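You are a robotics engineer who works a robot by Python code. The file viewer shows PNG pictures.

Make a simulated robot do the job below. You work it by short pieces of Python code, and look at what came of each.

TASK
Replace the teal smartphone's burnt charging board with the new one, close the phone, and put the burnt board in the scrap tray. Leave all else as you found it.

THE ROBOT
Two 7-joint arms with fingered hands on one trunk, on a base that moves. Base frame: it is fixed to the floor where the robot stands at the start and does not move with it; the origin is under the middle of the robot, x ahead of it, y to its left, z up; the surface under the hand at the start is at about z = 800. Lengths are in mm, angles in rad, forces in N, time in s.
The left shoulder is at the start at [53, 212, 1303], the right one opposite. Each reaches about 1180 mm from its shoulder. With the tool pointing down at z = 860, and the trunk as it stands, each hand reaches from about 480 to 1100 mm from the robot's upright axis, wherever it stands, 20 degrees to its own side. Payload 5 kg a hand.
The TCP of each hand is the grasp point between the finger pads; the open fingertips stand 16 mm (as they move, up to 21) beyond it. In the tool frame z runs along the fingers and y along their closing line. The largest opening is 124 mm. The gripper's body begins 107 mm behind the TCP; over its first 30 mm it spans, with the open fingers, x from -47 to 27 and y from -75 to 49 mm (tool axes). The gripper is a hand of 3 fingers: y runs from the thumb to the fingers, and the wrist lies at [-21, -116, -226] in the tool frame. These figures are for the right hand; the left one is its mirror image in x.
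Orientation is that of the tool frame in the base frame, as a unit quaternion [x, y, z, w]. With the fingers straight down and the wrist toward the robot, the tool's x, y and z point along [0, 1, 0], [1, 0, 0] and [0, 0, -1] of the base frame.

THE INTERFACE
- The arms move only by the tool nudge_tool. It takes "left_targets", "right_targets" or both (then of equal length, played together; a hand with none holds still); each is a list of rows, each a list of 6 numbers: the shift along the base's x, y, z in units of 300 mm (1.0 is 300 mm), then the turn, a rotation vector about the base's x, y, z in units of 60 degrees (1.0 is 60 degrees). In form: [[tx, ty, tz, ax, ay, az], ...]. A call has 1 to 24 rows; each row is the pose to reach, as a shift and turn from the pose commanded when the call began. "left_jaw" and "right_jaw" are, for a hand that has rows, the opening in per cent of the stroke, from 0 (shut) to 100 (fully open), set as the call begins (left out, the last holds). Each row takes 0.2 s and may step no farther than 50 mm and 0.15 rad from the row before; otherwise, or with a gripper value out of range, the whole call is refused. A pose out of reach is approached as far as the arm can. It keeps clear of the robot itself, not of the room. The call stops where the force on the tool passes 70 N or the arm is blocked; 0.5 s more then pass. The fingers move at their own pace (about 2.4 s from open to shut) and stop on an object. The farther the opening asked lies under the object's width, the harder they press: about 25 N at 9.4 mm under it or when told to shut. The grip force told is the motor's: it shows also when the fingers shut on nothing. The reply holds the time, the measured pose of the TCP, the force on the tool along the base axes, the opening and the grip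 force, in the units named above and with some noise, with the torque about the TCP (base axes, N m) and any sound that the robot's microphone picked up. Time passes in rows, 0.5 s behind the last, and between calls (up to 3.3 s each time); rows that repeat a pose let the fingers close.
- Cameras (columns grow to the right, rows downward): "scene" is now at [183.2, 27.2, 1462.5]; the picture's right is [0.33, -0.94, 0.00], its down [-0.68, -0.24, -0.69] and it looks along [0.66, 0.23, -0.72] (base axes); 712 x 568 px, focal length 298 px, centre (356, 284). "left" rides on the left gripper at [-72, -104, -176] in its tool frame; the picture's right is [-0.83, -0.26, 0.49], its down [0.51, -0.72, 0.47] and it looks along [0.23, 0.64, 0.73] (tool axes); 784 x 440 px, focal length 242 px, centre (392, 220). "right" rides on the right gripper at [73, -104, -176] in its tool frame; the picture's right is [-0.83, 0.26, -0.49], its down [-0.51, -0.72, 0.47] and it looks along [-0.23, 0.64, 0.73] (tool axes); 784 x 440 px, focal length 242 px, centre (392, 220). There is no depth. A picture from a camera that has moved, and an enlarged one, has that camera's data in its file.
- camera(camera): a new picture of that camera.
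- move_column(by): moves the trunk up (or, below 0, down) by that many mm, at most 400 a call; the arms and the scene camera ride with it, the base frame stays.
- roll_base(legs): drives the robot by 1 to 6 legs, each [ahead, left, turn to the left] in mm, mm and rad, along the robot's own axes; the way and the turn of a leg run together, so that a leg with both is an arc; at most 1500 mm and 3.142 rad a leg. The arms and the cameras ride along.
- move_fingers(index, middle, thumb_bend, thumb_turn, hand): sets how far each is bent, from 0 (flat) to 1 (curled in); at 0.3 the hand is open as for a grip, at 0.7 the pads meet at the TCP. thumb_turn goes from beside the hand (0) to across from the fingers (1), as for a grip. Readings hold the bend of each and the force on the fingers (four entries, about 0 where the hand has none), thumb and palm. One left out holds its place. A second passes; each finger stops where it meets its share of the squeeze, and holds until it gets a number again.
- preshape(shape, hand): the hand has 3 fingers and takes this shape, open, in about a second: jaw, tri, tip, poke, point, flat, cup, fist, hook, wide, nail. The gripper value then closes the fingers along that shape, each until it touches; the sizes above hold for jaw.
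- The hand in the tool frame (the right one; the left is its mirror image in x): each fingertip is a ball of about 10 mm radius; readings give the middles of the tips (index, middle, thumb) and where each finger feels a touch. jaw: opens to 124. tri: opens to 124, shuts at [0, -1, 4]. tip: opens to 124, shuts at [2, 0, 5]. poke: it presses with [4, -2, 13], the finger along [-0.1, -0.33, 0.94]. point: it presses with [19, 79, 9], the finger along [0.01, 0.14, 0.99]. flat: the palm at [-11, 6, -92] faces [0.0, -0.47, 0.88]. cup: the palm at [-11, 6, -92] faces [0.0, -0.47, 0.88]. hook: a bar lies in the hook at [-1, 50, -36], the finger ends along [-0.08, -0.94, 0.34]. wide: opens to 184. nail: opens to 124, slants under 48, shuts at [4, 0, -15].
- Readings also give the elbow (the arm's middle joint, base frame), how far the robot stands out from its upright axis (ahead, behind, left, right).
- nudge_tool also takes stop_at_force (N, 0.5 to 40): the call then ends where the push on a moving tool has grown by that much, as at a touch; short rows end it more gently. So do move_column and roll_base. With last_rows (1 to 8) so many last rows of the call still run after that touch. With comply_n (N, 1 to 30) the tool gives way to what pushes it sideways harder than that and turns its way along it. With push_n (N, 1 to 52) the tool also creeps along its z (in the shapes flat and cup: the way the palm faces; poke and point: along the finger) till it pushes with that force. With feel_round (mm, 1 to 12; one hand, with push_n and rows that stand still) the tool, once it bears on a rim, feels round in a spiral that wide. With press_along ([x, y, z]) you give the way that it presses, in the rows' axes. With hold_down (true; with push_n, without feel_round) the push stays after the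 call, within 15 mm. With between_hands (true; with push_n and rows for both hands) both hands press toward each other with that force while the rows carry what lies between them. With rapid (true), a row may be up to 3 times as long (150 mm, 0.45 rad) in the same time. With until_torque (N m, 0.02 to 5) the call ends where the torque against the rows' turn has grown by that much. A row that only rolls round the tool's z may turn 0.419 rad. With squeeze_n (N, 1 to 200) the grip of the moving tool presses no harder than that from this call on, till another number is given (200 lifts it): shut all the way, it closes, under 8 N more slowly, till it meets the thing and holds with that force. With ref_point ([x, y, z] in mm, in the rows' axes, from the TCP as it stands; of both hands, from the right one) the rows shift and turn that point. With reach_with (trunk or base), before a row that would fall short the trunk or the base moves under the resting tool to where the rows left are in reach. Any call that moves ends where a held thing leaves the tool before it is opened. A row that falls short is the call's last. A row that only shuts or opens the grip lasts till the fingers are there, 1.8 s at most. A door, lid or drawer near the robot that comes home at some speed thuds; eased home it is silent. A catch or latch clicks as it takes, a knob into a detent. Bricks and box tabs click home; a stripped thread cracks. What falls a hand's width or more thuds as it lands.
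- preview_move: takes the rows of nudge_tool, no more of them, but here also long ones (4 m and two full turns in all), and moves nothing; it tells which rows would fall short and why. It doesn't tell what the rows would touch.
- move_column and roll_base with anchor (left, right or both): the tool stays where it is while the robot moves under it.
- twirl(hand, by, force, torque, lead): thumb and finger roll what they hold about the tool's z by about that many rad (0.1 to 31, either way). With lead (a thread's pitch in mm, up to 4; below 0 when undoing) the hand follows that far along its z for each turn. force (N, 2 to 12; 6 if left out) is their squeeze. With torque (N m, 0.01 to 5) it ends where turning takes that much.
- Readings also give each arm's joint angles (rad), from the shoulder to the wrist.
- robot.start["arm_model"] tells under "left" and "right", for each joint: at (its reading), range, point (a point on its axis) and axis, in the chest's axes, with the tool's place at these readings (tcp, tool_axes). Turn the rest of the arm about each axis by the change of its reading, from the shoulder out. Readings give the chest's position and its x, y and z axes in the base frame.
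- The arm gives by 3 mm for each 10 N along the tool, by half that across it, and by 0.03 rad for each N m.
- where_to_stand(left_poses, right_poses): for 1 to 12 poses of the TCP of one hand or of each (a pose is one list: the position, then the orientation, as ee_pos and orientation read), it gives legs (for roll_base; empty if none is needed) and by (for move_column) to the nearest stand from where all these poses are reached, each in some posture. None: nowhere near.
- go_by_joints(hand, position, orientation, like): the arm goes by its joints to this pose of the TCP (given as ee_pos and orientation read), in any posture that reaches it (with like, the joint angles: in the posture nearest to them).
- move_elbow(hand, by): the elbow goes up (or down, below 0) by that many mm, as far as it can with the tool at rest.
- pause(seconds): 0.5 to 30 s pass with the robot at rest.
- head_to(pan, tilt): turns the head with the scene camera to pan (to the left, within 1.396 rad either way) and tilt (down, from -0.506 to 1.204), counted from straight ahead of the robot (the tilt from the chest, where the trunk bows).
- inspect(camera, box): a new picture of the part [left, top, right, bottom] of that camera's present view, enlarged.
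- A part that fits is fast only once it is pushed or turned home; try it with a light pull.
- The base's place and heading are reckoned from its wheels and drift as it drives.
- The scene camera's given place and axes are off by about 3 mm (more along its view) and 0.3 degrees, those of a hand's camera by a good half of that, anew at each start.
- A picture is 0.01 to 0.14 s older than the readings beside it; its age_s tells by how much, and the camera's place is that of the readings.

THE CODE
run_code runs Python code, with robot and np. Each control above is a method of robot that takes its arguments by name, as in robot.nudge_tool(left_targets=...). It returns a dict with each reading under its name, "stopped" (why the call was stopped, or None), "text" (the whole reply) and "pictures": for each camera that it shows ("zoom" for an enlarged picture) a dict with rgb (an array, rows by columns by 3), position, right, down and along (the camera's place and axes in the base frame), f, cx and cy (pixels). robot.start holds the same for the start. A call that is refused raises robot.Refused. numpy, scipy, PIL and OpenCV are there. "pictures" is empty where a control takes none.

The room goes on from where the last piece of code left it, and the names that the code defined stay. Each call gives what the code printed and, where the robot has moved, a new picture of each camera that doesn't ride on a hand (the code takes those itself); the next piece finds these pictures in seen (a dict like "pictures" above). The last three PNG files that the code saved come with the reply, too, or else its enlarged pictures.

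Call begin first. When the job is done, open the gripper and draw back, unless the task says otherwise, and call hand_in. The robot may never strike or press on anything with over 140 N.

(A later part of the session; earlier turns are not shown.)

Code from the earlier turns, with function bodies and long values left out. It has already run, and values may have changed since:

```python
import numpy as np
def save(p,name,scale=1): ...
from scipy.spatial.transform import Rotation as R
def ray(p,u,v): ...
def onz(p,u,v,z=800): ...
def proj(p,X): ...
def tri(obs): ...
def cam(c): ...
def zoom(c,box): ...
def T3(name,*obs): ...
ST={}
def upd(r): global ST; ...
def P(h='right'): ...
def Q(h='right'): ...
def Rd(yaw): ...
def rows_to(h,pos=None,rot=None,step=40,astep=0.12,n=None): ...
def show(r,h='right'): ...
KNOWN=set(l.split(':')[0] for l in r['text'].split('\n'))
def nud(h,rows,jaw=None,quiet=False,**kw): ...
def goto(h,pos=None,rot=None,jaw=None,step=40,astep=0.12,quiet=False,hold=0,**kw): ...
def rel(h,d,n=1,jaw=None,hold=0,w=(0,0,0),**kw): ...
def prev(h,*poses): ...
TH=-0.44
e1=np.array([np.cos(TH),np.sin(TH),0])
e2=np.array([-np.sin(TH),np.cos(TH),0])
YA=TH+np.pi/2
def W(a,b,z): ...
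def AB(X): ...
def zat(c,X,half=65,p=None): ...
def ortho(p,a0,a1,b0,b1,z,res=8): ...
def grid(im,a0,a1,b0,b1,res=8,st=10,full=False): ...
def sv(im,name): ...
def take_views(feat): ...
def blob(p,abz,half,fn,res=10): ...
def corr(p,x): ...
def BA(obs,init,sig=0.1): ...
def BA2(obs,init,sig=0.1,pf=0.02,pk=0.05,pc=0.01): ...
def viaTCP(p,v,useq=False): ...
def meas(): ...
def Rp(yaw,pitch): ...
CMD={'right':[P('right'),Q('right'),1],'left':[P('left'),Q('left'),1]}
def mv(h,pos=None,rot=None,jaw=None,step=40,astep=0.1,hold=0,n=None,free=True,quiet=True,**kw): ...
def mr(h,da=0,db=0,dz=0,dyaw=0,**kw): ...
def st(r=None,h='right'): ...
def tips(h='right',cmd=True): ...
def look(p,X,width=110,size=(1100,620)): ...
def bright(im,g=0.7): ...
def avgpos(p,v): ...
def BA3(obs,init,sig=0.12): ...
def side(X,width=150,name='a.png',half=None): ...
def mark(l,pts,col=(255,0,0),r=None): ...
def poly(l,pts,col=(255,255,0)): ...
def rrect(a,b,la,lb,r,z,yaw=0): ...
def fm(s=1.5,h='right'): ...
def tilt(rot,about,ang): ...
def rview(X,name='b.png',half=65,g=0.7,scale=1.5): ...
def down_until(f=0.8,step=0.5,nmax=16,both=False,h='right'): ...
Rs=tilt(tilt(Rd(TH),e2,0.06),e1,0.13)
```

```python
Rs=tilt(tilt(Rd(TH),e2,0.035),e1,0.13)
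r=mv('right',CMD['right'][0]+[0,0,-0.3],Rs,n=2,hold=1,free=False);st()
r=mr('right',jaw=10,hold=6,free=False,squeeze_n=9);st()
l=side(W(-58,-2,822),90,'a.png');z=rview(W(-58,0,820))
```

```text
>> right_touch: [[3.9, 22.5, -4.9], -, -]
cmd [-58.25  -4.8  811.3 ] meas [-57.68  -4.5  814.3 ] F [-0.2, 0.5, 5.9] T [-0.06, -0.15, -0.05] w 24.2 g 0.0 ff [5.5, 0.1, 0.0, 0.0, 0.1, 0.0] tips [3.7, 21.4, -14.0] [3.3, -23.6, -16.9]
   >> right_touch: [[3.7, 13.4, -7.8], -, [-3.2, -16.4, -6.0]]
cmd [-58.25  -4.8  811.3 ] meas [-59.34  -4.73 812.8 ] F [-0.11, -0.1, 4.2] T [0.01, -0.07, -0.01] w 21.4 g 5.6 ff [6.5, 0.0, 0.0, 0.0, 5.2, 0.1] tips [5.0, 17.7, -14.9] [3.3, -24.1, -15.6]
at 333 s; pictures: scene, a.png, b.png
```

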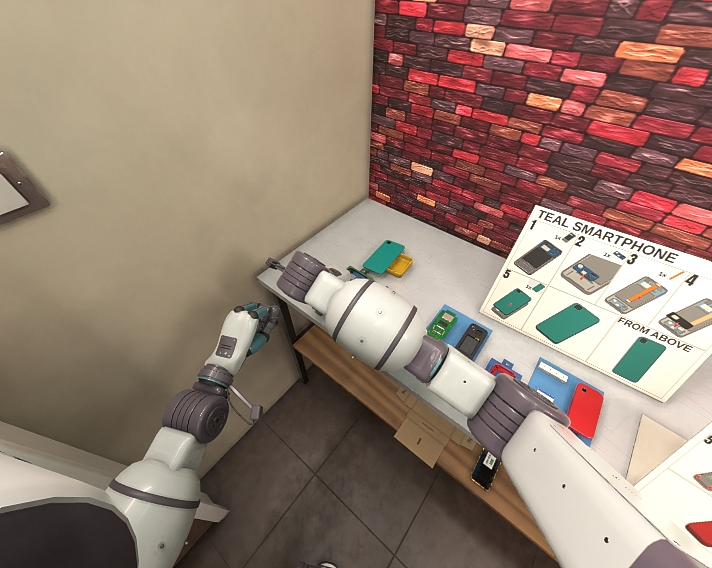

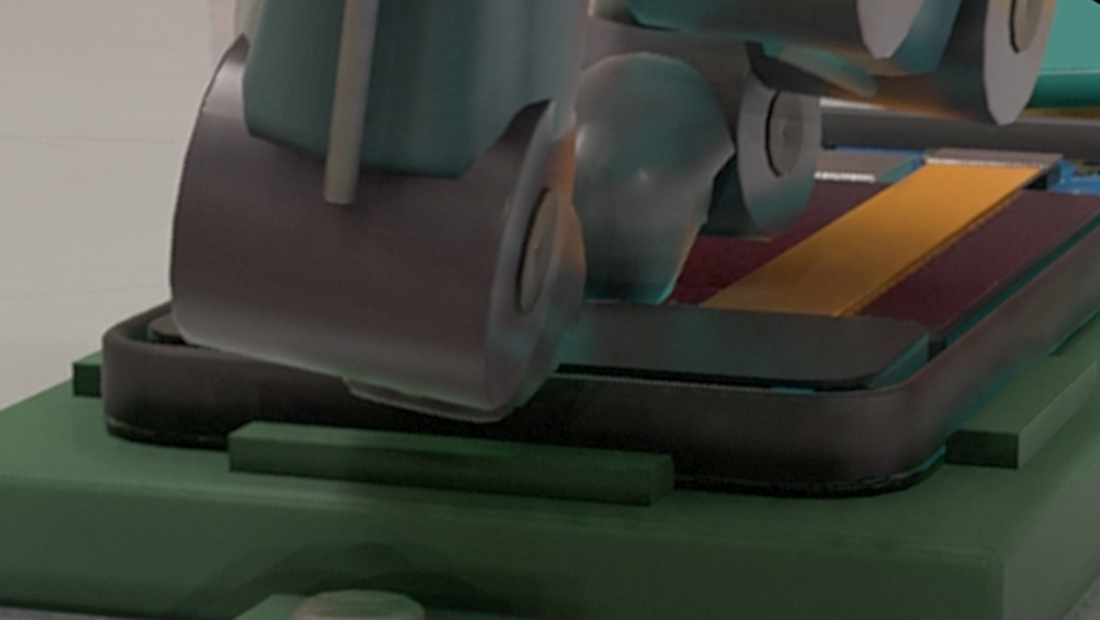

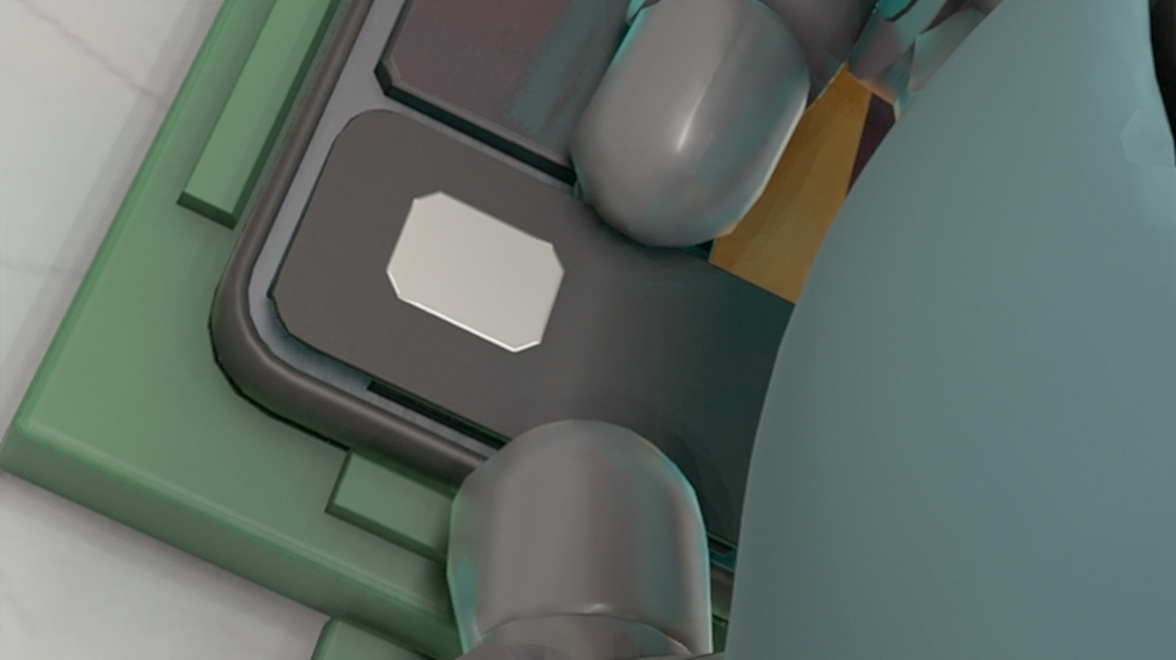

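```python
r=mr('right',jaw=20,hold=5,free=False);st()
r=mr('right',dz=6,n=3)
r=mv('right',W(-56.3,-4.5,817.5),Rs,hold=2,jaw=19);st()
for i in range(14):
    r=mr('right',dz=-0.5,hold=1,free=False);ff=r['right_finger forces']
    if ff[4]>2.0 or ff[0]>3: break
st()
l=side(W(-58,-2,822),90,'a.png');z=rview(W(-58,0,820))
```

```text
>> right_touch: [[3.8, 18.8, -7.1], -, -]
cmd [-58.25  -4.8  811.3 ] meas [-59.03  -4.91 812.2 ] F [-0.09, 0.09, 2.69] T [-0.04, -0.08, 0.05] w 24.2 g 0.1 ff [3.5, 0.0, 0.0, 0.0, 0.0, 0.1] tips [5.0, 20.6, -15.1] [3.3, -24.1, -15.6]
cmd [-56.38  -4.5  817.61] meas [-56.92  -4.47 818.4 ] F [0.45, 0.22, 0.21] T [0.0, 0.0, 0.02] w 25.3 g 0.0 ff [0.0, 0.0, 0.0, 0.0, 0.0, 0.1] tips [5.2, 22.3, -14.5] [3.3, -24.1, -15.6]
   >> right_touch: [-, -, [-2.8, -16.2, -6.3]]
   >> right_touch: [-, -, [-3.2, -16.0, -6.3]]
   >> right_touch: [-, -, [-2.9, -16.0, -5.6]]
   >> right_touch: [-, -, [-1.9, -15.1, -5.5]]
cmd [-56.38  -4.5  813.11] meas [-57.21  -5.27 812.5 ] F [-0.1, 0.2, 2.3] T [0.0, 0.04, 0.0] w 25.3 g 0.0 ff [0.0, 0.0, 0.0, 0.1, 2.8, 0.0] tips [5.2, 22.3, -14.5] [3.1, -21.6, -17.5]
at 341 s; pictures: scene, a.png, b.png
```

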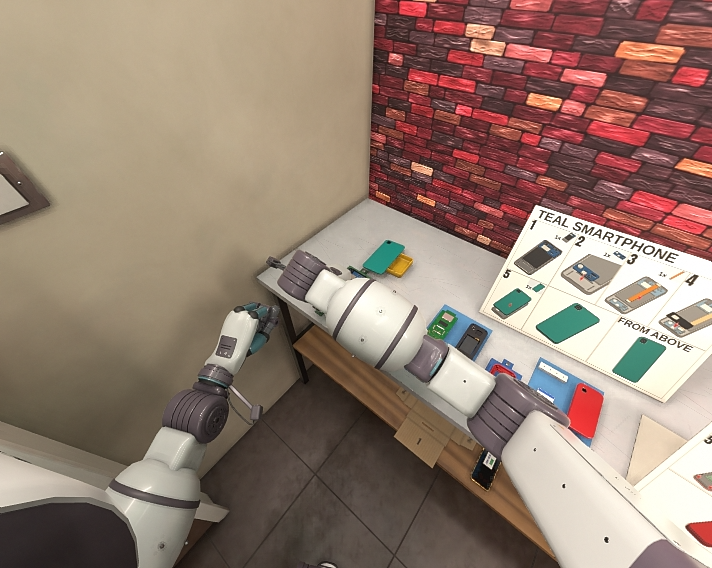

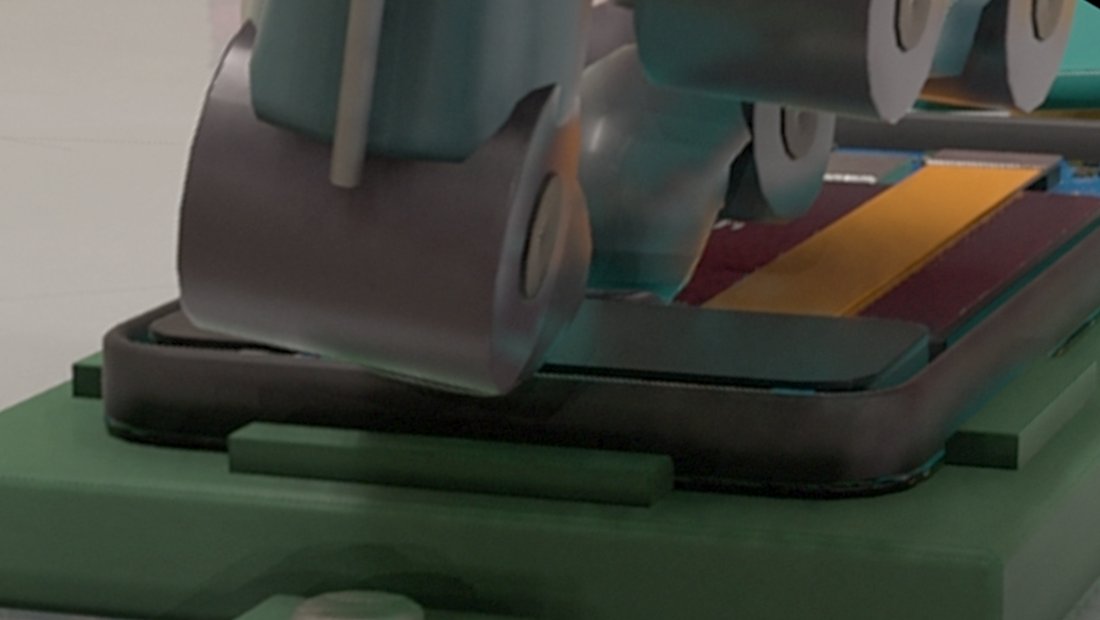

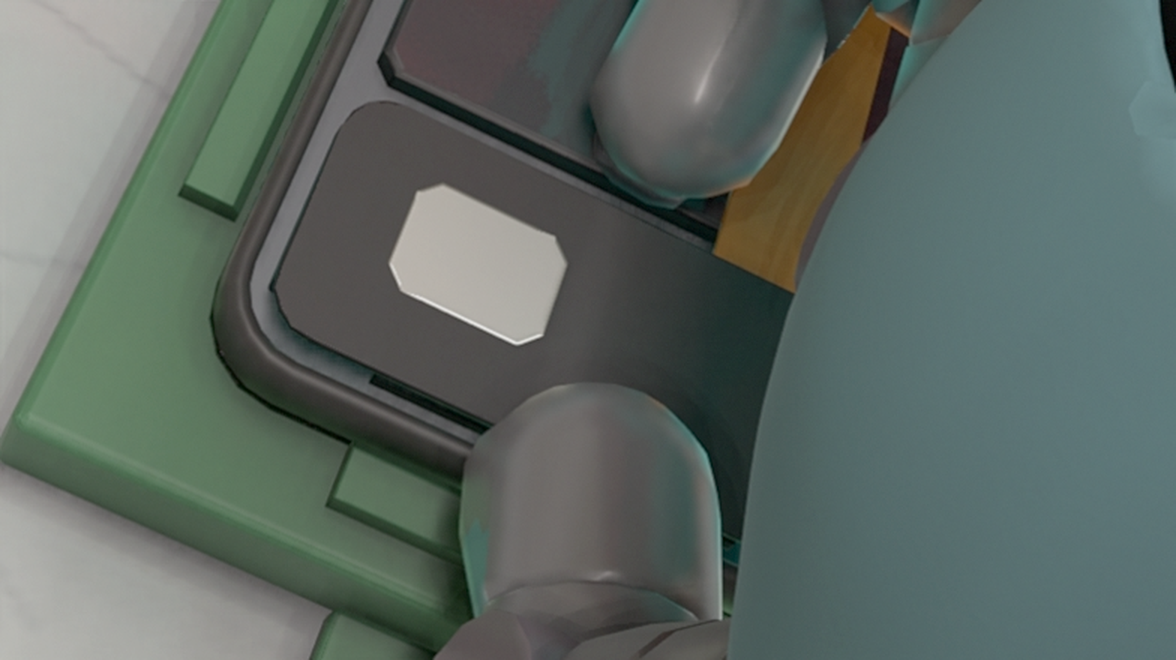

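```python
r=mr('right',dz=-0.7,hold=1,free=False);st()
r=mr('right',jaw=8,hold=7,free=False,squeeze_n=9);st()
l=side(W(-58,-2,822),90,'a.png');z=rview(W(-58,0,820))
```

```text
>> right_touch: [[2.9, 22.7, -5.2], -, [-2.1, -15.5, -5.5]]
cmd [-56.38  -4.5  812.41] meas [-57.21  -5.27 812.4 ] F [-0.5, 0.7, 3.8] T [0.01, 0.05, 0.05] w 25.4 g 0.1 ff [0.4, 0.1, 0.0, 0.0, 3.5, 0.0] tips [5.2, 22.3, -14.5] [3.1, -21.6, -17.5]
   >> right_touch: [[2.5, 13.1, -7.6], -, [-2.5, -14.3, -7.1]]
cmd [-56.38  -4.5  812.41] meas [-57.29  -5.09 812.2 ] F [-0.21, 0.45, 3.87] T [0.03, 0.02, -0.04] w 18.5 g 4.4 ff [3.6, 0.0, 0.0, 0.0, 5.4, 0.0] tips [5.7, 17.5, -14.9] [3.1, -20.6, -16.7]
at 343 s; pictures: scene, a.png, b.png
```

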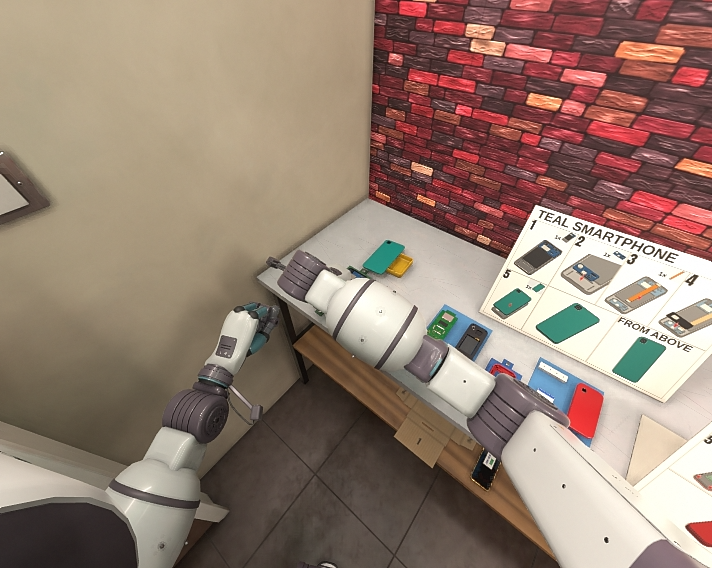

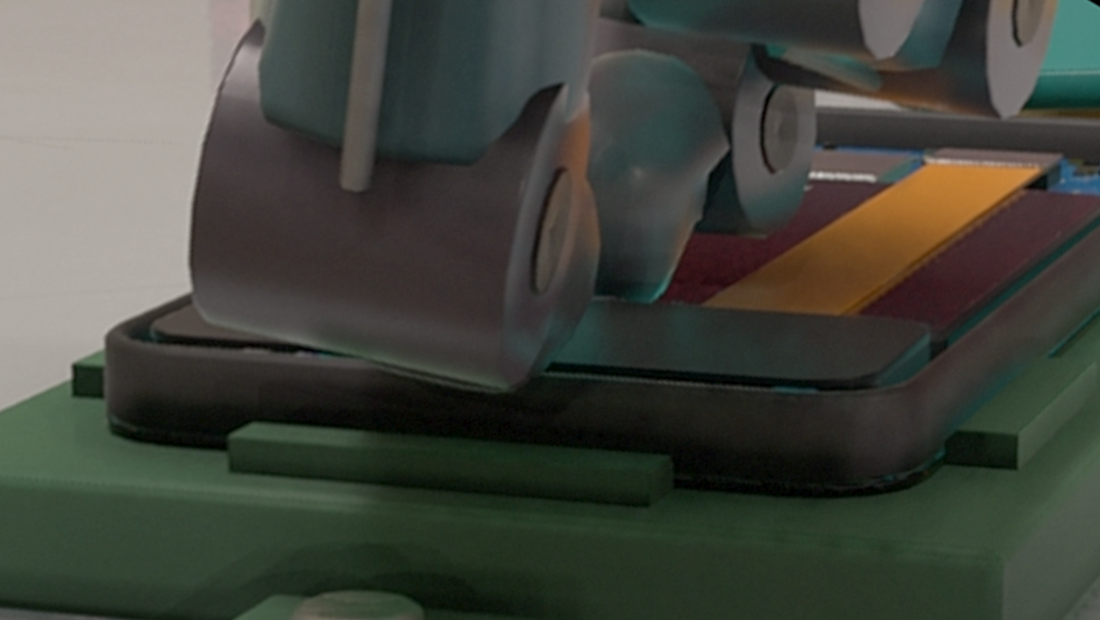

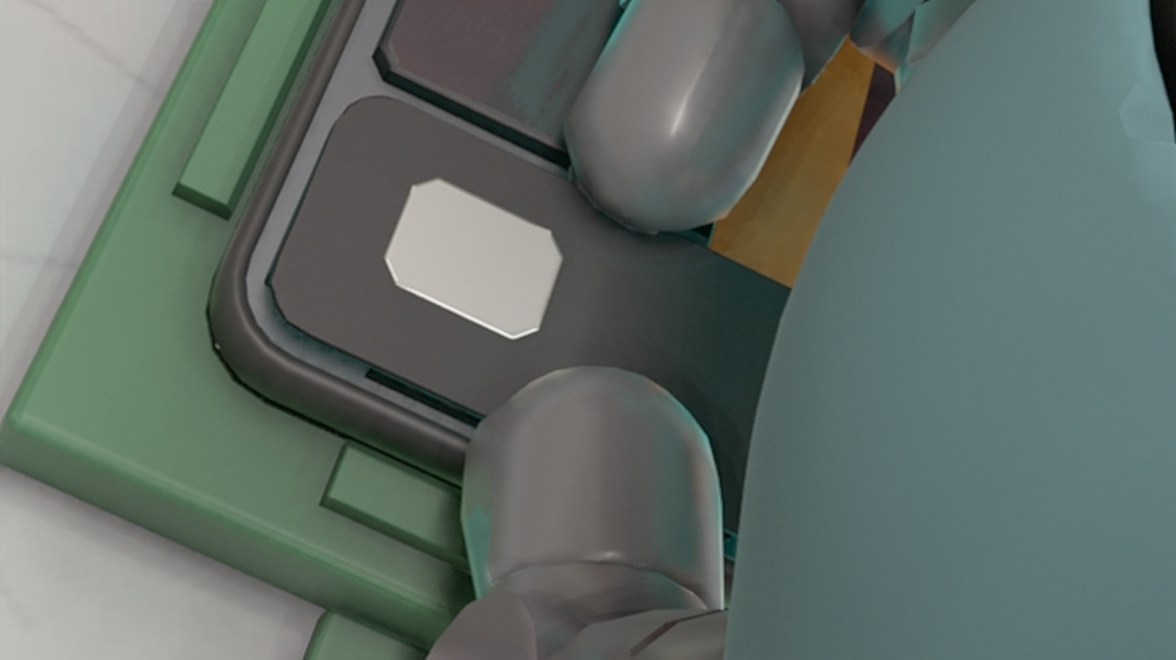

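```python
def pivot(pt_tool,axis,ang,dz=0,h='right',**kw):
    c=CMD[h];pv=c[0]+c[1].apply(pt_tool);Rr=R.from_rotvec(np.array(axis)*ang)
    return mv(h,pv+Rr.apply(c[0]-pv)+[0,0,dz],Rr*c[1],free=False,**kw)
for i in range(3):
    r=pivot([0,-14,-6],e2,-0.015,dz=0.35,hold=2);st()
    if 'heard' in r['text'] or r['stopped']: break
l=side(W(-58,-2,822),90,'a.png');z=rview(W(-58,0,820))
```

```text
>> right_touch: [[2.0, 12.6, -6.9], -, [-3.0, -14.3, -7.3]]
cmd [-56.28  -4.5  812.97] meas [-57.38  -5.13 812.4 ] F [-0.24, 0.02, 2.51] T [0.02, 0.07, 0.0] w 18.4 g 5.0 ff [4.4, 0.0, 0.0, 0.0, 6.0, 0.0] tips [5.7, 17.5, -14.9] [3.1, -20.6, -16.7]
   >> right_touch: [[2.9, 12.5, -6.6], -, [-3.2, -13.7, -5.9]]
cmd [-56.19  -4.5  813.53] meas [-57.11  -5.23 813.  ] F [-0.93, 0.51, 0.71] T [0.03, 0.03, 0.02] w 16.4 g 4.1 ff [7.8, 0.0, 0.0, 0.0, 5.6, 0.1] tips [5.0, 17.9, -14.1] [3.0, -20.3, -16.8]
   >> right_touch: [[3.9, 12.7, -5.7], -, [-2.7, -14.6, -7.2]]
cmd [-56.1   -4.5  814.09] meas [-57.02  -5.18 812.9 ] F [-0.51, 1.17, -0.11] T [0.02, 0.08, -0.05] w 16.6 g 4.1 ff [7.4, 0.0, 0.0, 0.1, 5.8, 0.0] tips [5.0, 17.9, -14.1] [3.0, -20.3, -16.8]
at 346 s; pictures: scene, a.png, b.png
```

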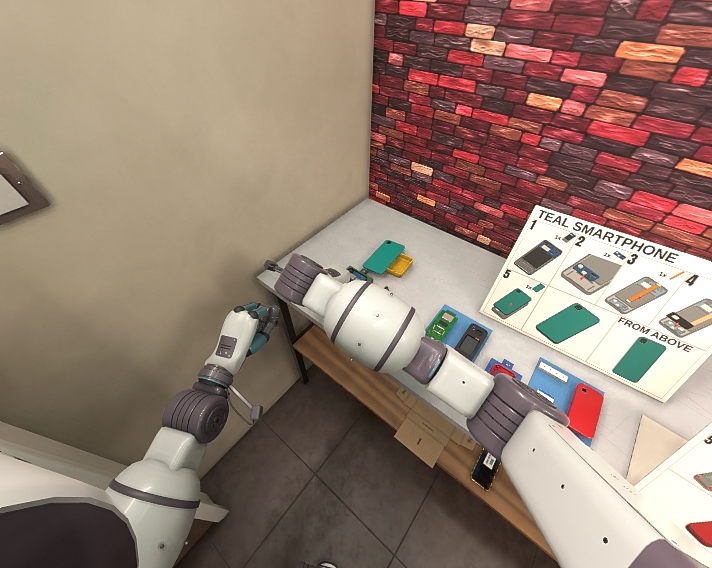

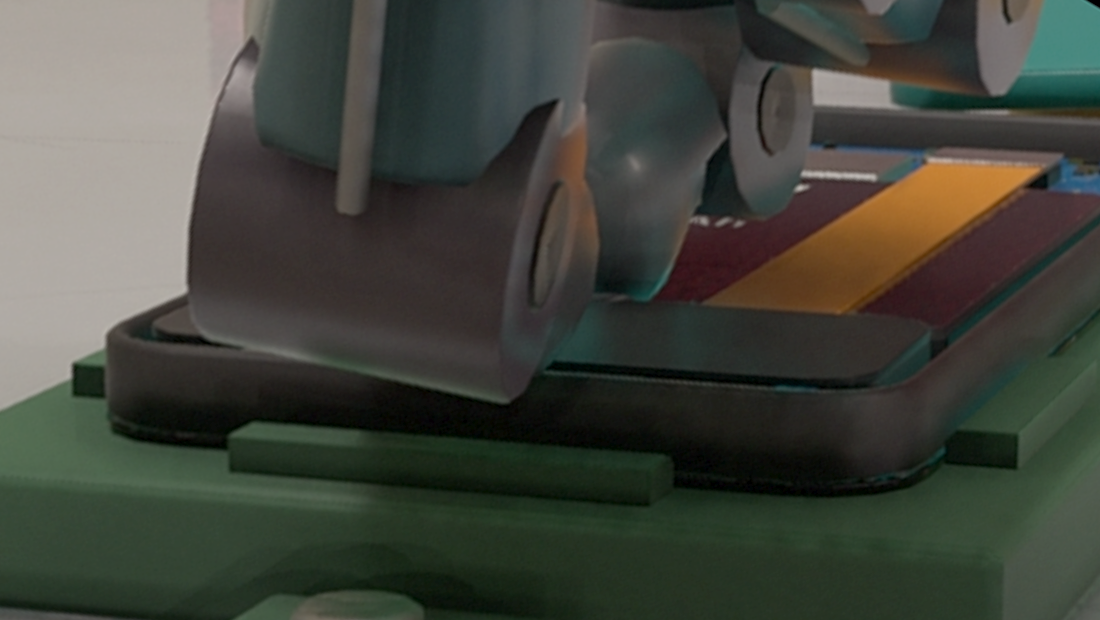

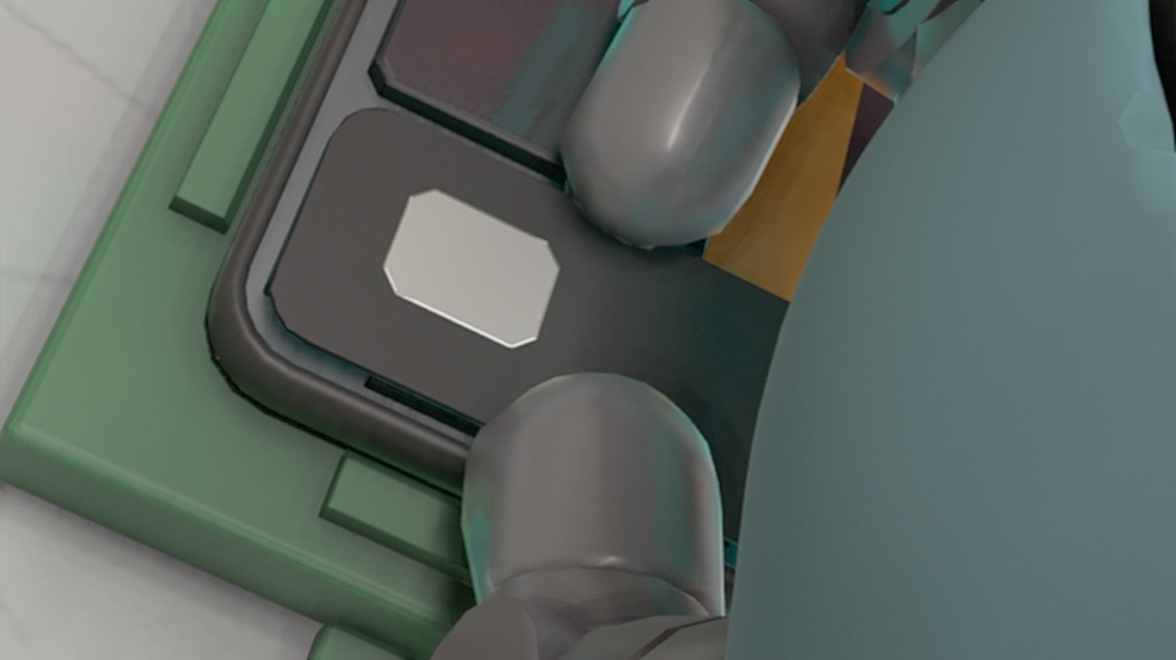

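```python
ims=[]
r=pivot([0,-14,-6],e2,0.02,dz=0.3,hold=1);print(fm(1.0),ST['right_finger forces'])
for i in range(4):
    r=mr('right',dz=0.6,hold=1,free=False);f=fm(1.0);print(AB(CMD['right'][0]),f,ST['right_finger forces'],ST['right_grasp_force'],ST['right_gripper_width'])
    l=side(W(-58,-2,822),90,None);ims.append(bright(l['rgb'])[230:530])
    if 'heard' in r['text'] or r['stopped'] or 'heard' in ST['text']: print(ST['text'][-200:]);break
sv(np.vstack(ims),'a.png')
```

```text
>> right_touch: [[3.6, 12.7, -6.5], -, [-3.6, -13.0, -6.8]]
[-0.32  0.07 -0.2 ] [7.6, 0.1, 0.1, 0.0, 4.6, 0.0]
   >> right_touch: [[3.8, 12.4, -5.8], -, [-3.8, -13.6, -7.2]]
[-56.22  -4.5  814.71] [-0.03 -0.12 -0.09] [7.7, 0.1, 0.0, 0.0, 4.5, 0.0] 3.6 17.1
   >> right_touch: [[3.7, 12.4, -5.6], -, [-3.0, -13.0, -6.5]]
[-56.22  -4.5  815.31] [-0.43 -0.06 -1.12] [8.2, 0.0, 0.0, 0.0, 4.5, 0.0] 3.1 17.1
   >> right_touch: [[3.9, 13.0, -5.8], -, [-3.0, -13.3, -7.4]]
[-56.22  -4.5  815.91] [-0.45  0.02 -1.14] [8.0, 0.0, 0.1, 0.0, 4.6, 0.1] 3.8 17.1
   >> right_touch: [[4.6, 12.9, -6.5], -, [-3.6, -13.1, -7.4]]
[-56.22  -4.5  816.51] [-0.1 -0.1 -1.3] [7.9, 0.0, 0.0, 0.1, 4.7, 0.0] 4.4 17.1
at 354 s; pictures: scene, a.png
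```

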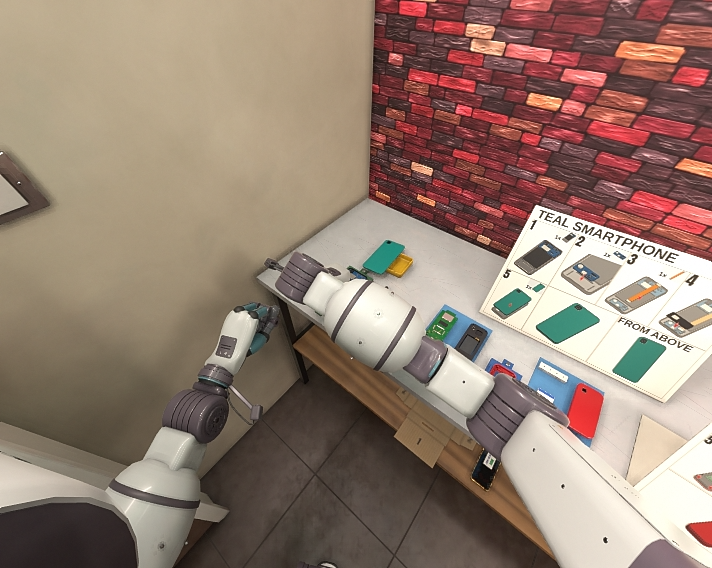

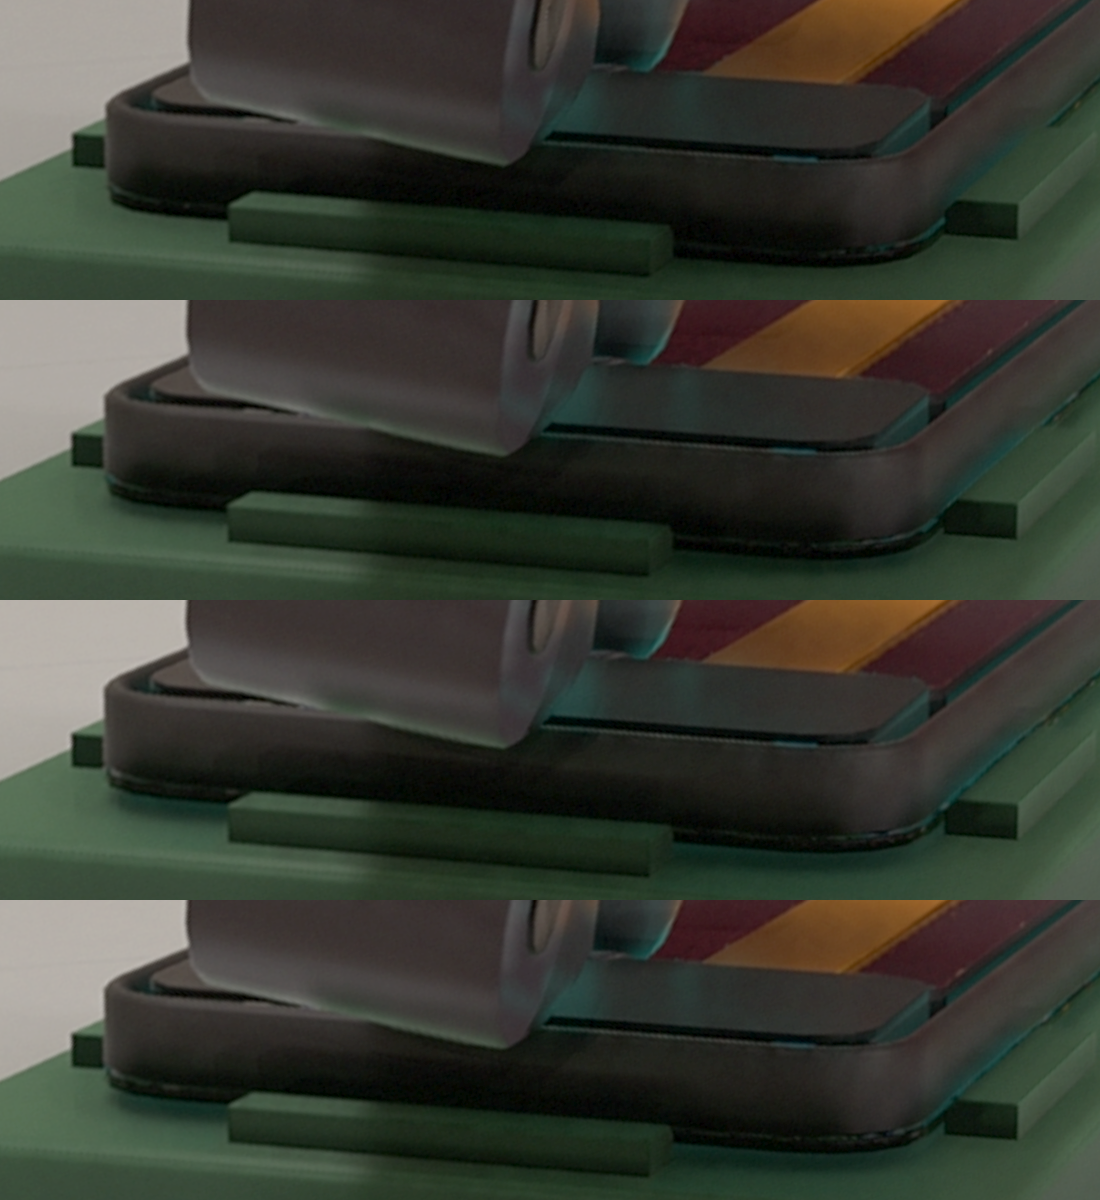

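```python
r=mr('right',dz=-3.0,n=5,hold=1,free=False);st()
r=mr('right',jaw=24,hold=6,free=False);st()
r=mr('right',dz=4,n=4,free=False);st()
r=mr('right',dz=30,n=3)
l=side(W(-58,-2,822),90,'a.png')
r=mv('right',W(20,-120,900),Rd(YA));st()
r=upd(robot.preshape(shape='poke',hand='right'));st();print(r['right_fingertips'])
r=mv('left',W(-230,20,900),Rp(-0.2,0.5),astep=0.08);print(AB(r['left_elbow']),r['left_joint angles'])
r=mv('left',W(-130,0,900),Rd(TH),astep=0.08);print(AB(r['left_elbow']),r['left_joint angles'])
r=upd(robot.preshape(shape='nail',hand='left'));st(h='left')
```

```text
>> right_touch: [[4.8, 12.4, -5.2], -, [-2.6, -12.9, -5.7]]
cmd [-56.22  -4.5  813.51] meas [-56.2   -4.35 815.  ] F [-0.2, 1.1, 3.3] T [0.02, 0.05, -0.03] w 16.0 g 8.8 ff [9.6, 0.0, 0.0, 0.0, 9.0, 0.0] tips [5.0, 17.9, -14.1] [2.9, -20.8, -16.8]
cmd [-56.22  -4.5  813.51] meas [-55.18  -4.64 813.2 ] F [0.0, -0.14, 0.98] T [0.03, 0.0, 0.0] w 30.4 g 0.0 ff [0.2, 0.1, 0.0, 0.0, 0.0, 0.1] tips [3.3, 24.9, -15.5] [2.8, -26.2, -17.0]
cmd [-56.22  -4.5  817.51] meas [-56.75  -3.18 815.5 ] F [-0.5, 0.4, 0.4] T [0.02, 0.02, 0.03] w 30.3 g 0.1 ff [0.0, 0.0, 0.0, 0.1, 0.1, 0.0] tips [3.3, 24.9, -15.5] [2.8, -26.2, -17.0]
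cmd [  19.86 -119.89  899.91] meas [  18.62 -118.9   899.1 ] F [0.6, -0.3, 0.4] T [0.01, -0.01, -0.02] w 30.3 g 0.0 ff [0.0, 0.0, 0.0, 0.0, 0.0, 0.2] tips [4.3, 23.4, -14.7] [2.8, -26.2, -17.0]
cmd [  19.86 -119.89  899.91] meas [  19.18 -119.4   899.7 ] F [1.2, -0.3, 0.6] T [0.0, 0.0, 0.02] w 0.0 g 0.0 ff [0.0, 0.0, 0.0, 0.0, 0.0, 0.0] tips [3.7, 5.4, 5.4] [14.7, 0.9, -44.6]
[[3.7, 5.4, 5.4], [-12.8, -4.1, -51.0], [14.7, 0.9, -44.6]]
[-852.39 -112.92  920.9 ] [-0.105, 0.51, 0.239, 2.393, 0.559, -0.78, 0.044]
t 369.8 stop: stopped in row 7 (left hand): the arm was blocked (forearm on something outside); the commanded pose is now the measured one | ee_pos=[668.5, 310.9, 897.8] orientation=[0.82, 0.566, 0.054, 0.065] wrist_force=[-0.4, -0.3, -0.1] ft_torque=[-0.01, -0.01, 0.01] gripper_width=0.0 grasp_force=0.1 finger forces=[0.0, 0.1, 0.0, 0.1, 0.0, 0.0] fingertips=[[-9.1, -6.7, -70.1], [14.5, -8.9, -70.3], [-26.8, 19.9, -23.4]]
   >> left joints allow a turn about the tool's z of: [3.84, -2.269]
   >> the left forearm leant on something, up to 60 N
   >> stops so far: 1
   >> stopped in row 7 (left hand): the arm was blocked (forearm on something outside); the commanded pose is now the measured one
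[-711.17  -31.85  901.  ] [0.293, 0.572, 0.037, 2.279, 0.646, -1.29, 0.019]
cmd [-165.78    5.84  897.8 ] meas [-165.76    6.74  898.1 ] F [-0.6, 0.0, 0.7] T [-0.01, 0.0, -0.02] w 112.8 g 0.0 ff [0.1, 0.0, 0.0, 0.1, 0.0, 0.0] tips [-1.3, 68.9, 3.8] [-3.6, -67.5, 3.9]
at 371 s; pictures: scene, a.png
```

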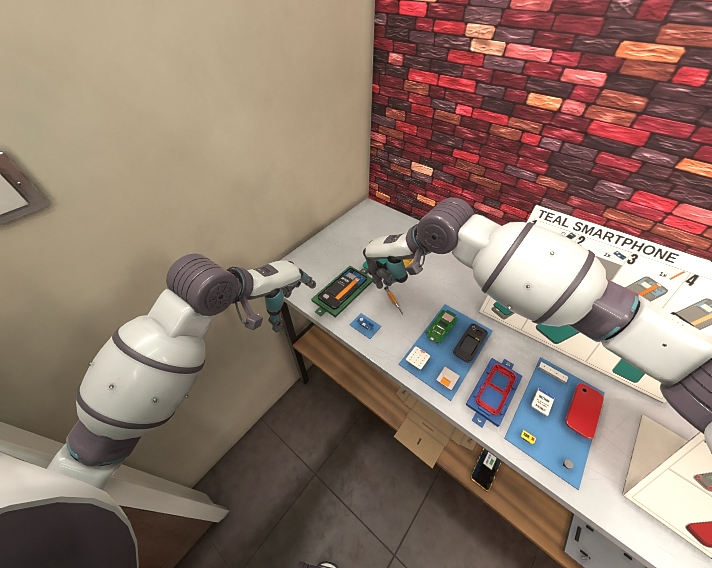

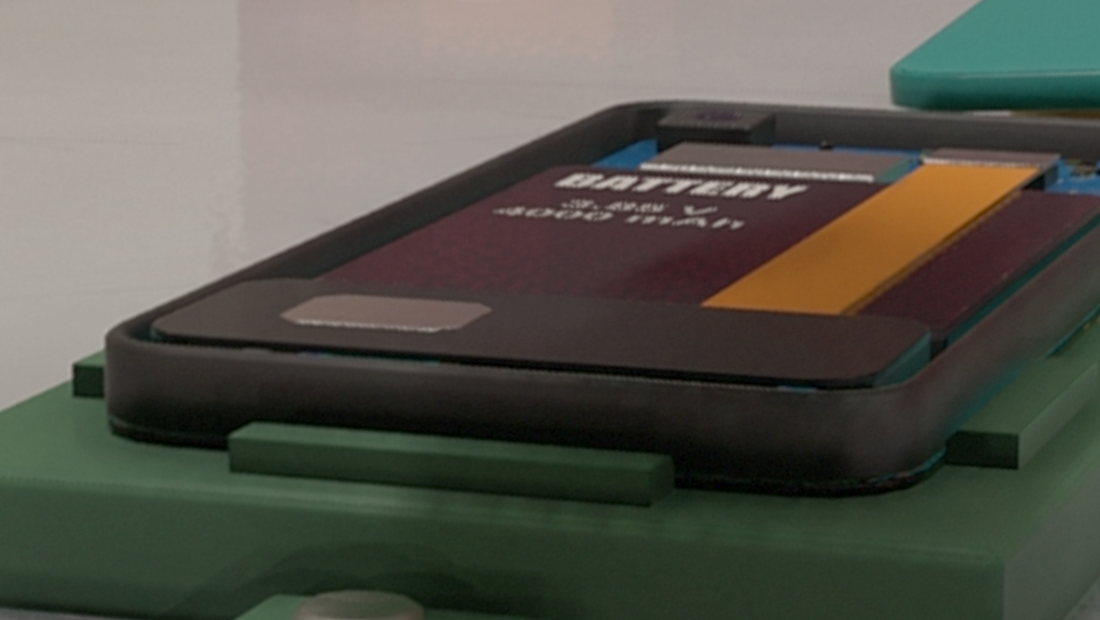

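```python
print(ST['text'][-400:])
r=upd(robot.move_elbow(hand='left',by=-50));show(r,'left');print(AB(r['left_elbow']),r['left_joint angles'],r['stands out'])
CMD['left']=[P('left'),Q('left'),0]
robot.head_to(pan=1.39,tilt=0.75)
p=cam('scene');save(p,'a.png',1.4)
```

```text
joint angles: [1.408, 0.517, -1.26, 1.731, 1.136, -1.025, -0.009]
right_elbow: [532.3, -379.4, 1099.0]
trunk travel left (down, up): [-492.0, 72.0]
robot x, y, heading: [103.1, 38.3, -0.0]
stands out: [735.0, 260.0, 561.0, 505.0]
chest position: [134.9, 39.6, 1310.9]
chest axes: [[0.9351, 0.0014, -0.3543], [-0.0015, 1.0, 0.0], [0.3543, 0.0005, 0.9351]]
head pan, tilt: [0.25, 0.852]
stops so far: 1
t 371.8 stop: None | ee_pos=[669.1, 311.5, 898.5] orientation=[0.819, 0.567, 0.055, 0.066] wrist_force=[1.2, 0.1, 0.2] ft_torque=[0.04, -0.03, 0.05] gripper_width=115.7 grasp_force=0.0 finger forces=[0.0, 0.1, 0.0, 0.1, 0.0, 0.1] fingertips=[[-1.0, 69.5, 3.1], [12.9, -4.0, -56.9], [1.0, -72.3, 2.1]]
   >> stops so far: 1
[-667.44 -110.18  853.7 ] [0.316, 0.351, 0.152, 2.281, 0.6, -1.428, -0.178] [735.0, 260.0, 459.0, 505.0]
at 374 s; pictures: scene, a.png
```

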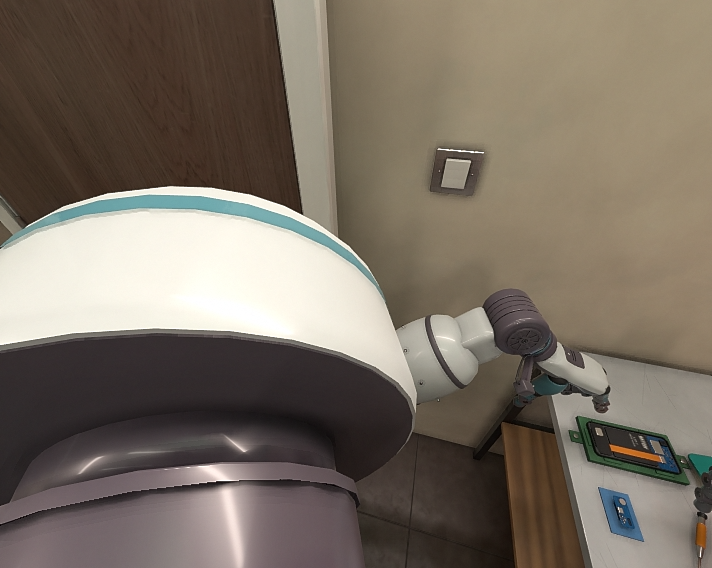

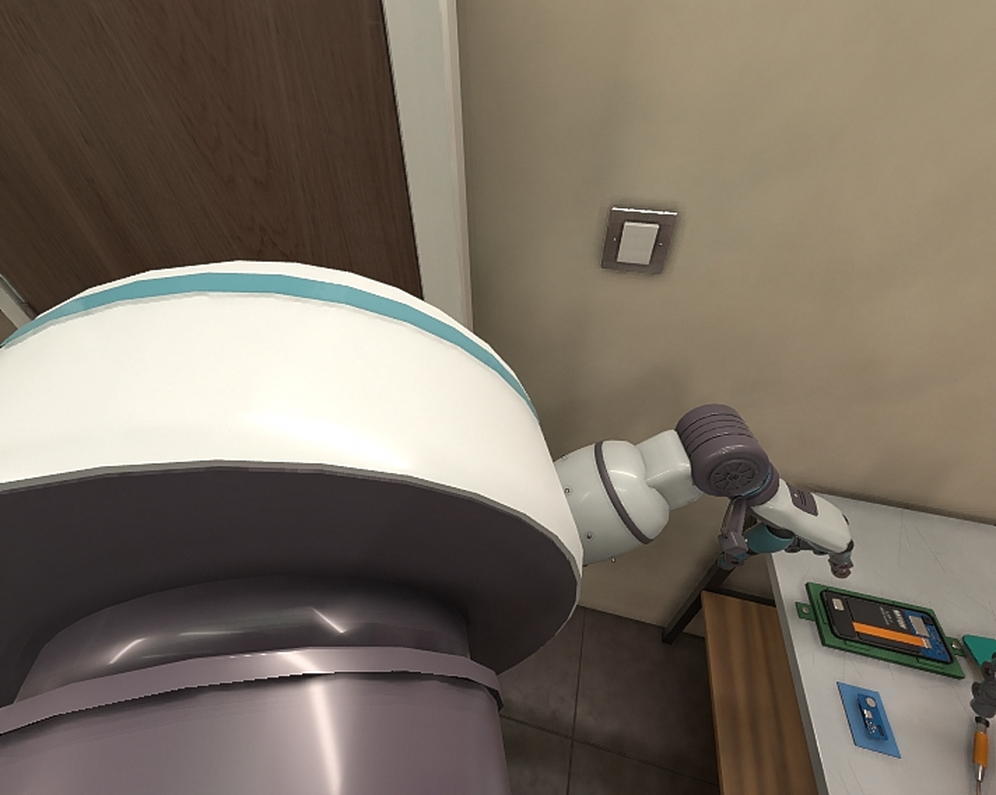

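```python
robot.head_to(pan=0.3,tilt=0.9)
def door_dist(el):
    a,b,z=AB(el);return min(np.hypot(max(a+650,0),max(55-b,0)),232-b)
def lmv(pos=None,rot=None,seg=30,aseg=0.12,**kw):
    c=CMD['left'];pos=c[0].copy() if pos is None else np.array(pos,float);rot=c[1] if rot is None else rot
    while True:
        c=CMD['left'];d=pos-c[0];w=(rot*c[1].inv()).as_rotvec()
        n=int(max(1,np.ceil(np.linalg.norm(d)/seg-1e-6),np.ceil(np.linalg.norm(w)/aseg-1e-6)))
        r=mv('left',c[0]+d/n,R.from_rotvec(w/n)*c[1],n=2,**kw)
        dd=door_dist(r['left_elbow'])
        if r['stopped'] or 'out of reach' in r['text']: return r
        if dd<140:
            r=upd(robot.move_elbow(hand='left',by=-25));print('tuck',round(dd),'->',AB(r['left_elbow']))
        if n==1: break
    print('elbow',AB(r['left_elbow']),round(door_dist(r['left_elbow'])))
    return r
r=lmv(W(-120,2,900),Rp(TH+0.1,0.1))
r=lmv(W(-58,2,880),Rd(TH));st(h='left')
r=mr('left',jaw=19,hold=8);st(h='left')
```

```text
>> stops so far: 1
   >> stops so far: 1
elbow [-607.69  -93.66  856.4 ] 155
   >> stops so far: 1
   >> stops so far: 1
   >> stops so far: 1
elbow [-540.57  -68.14  872.7 ] 165
cmd [-58.15   2.1  880.18] meas [-58.77   2.51 880.9 ] F [0.2, -1.0, 1.0] T [-0.01, -0.02, 0.02] w 115.7 g 0.0 ff [0.0, 0.1, 0.1, 0.0, 0.1, 0.0] tips [-1.0, 69.5, 3.1] [1.0, -72.3, 2.1]
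   >> stops so far: 1
cmd [-58.15   2.1  880.18] meas [-58.86   2.47 880.8 ] F [0.06, 0.14, -0.01] T [-0.02, -0.01, 0.0] w 24.4 g 0.1 ff [0.0, 0.1, 0.0, 0.0, 0.0, 0.1] tips [-4.5, 21.8, -15.0] [-3.0, -23.0, -17.0]
at 387 s; pictures: scene
```

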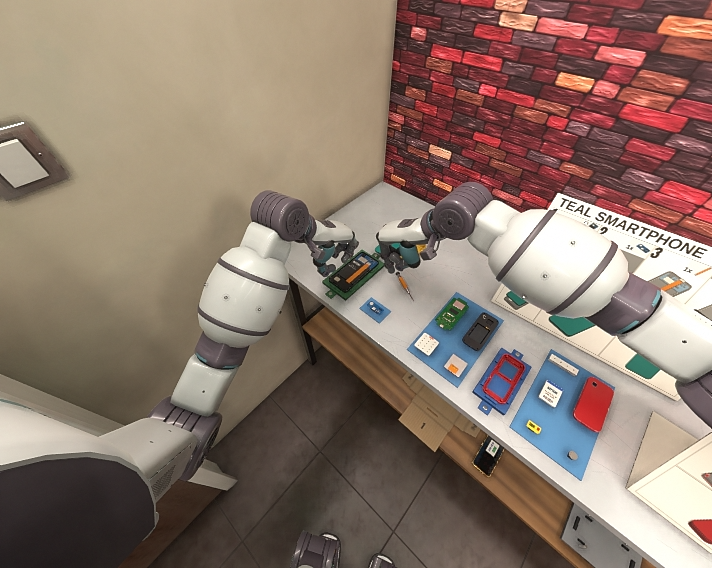

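```python
KNOWN.add('stops so far')
Rh=tilt(Rd(YA),e1,0.6)
ball=np.array(ST['right_fingertips'][0]);print(ball)
def at_ball(a,b,z,rot,ball=ball): return W(a,b,z)-rot.apply(ball)
prev('right',(at_ball(28,-60,870,Rh),Rh),(at_ball(28,0,835,Rh),Rh))
r=mv('right',at_ball(28,-70,880,Rh),Rh,astep=0.07);print(AB(r['right_elbow']),r['right_joint angles'])
r=mv('right',at_ball(28,-30,850,Rh),Rh,step=15);print(AB(r['right_elbow']))
p=cam('right');save(p,'a.png',1.5);print(AB(p['position']))
save(cam('left'),'b.png',1.5)
```

```text
[4.2 0.3 3.1]
every row is in reach
right fingertips at the last pose, as now bent (base frame): [[841.0, 223.0, 834.0], [840.0, 181.0, 880.0], [823.0, 194.0, 875.0]]
[ -44.57 -727.03 1019.5 ] [1.168, 0.569, -1.164, 1.674, 1.374, -0.363, -0.452]
[ -53.38 -683.43 1006.1 ]
[ -42.44 -215.28  939.6 ]
at 391 s; pictures: scene, a.png, b.png
```

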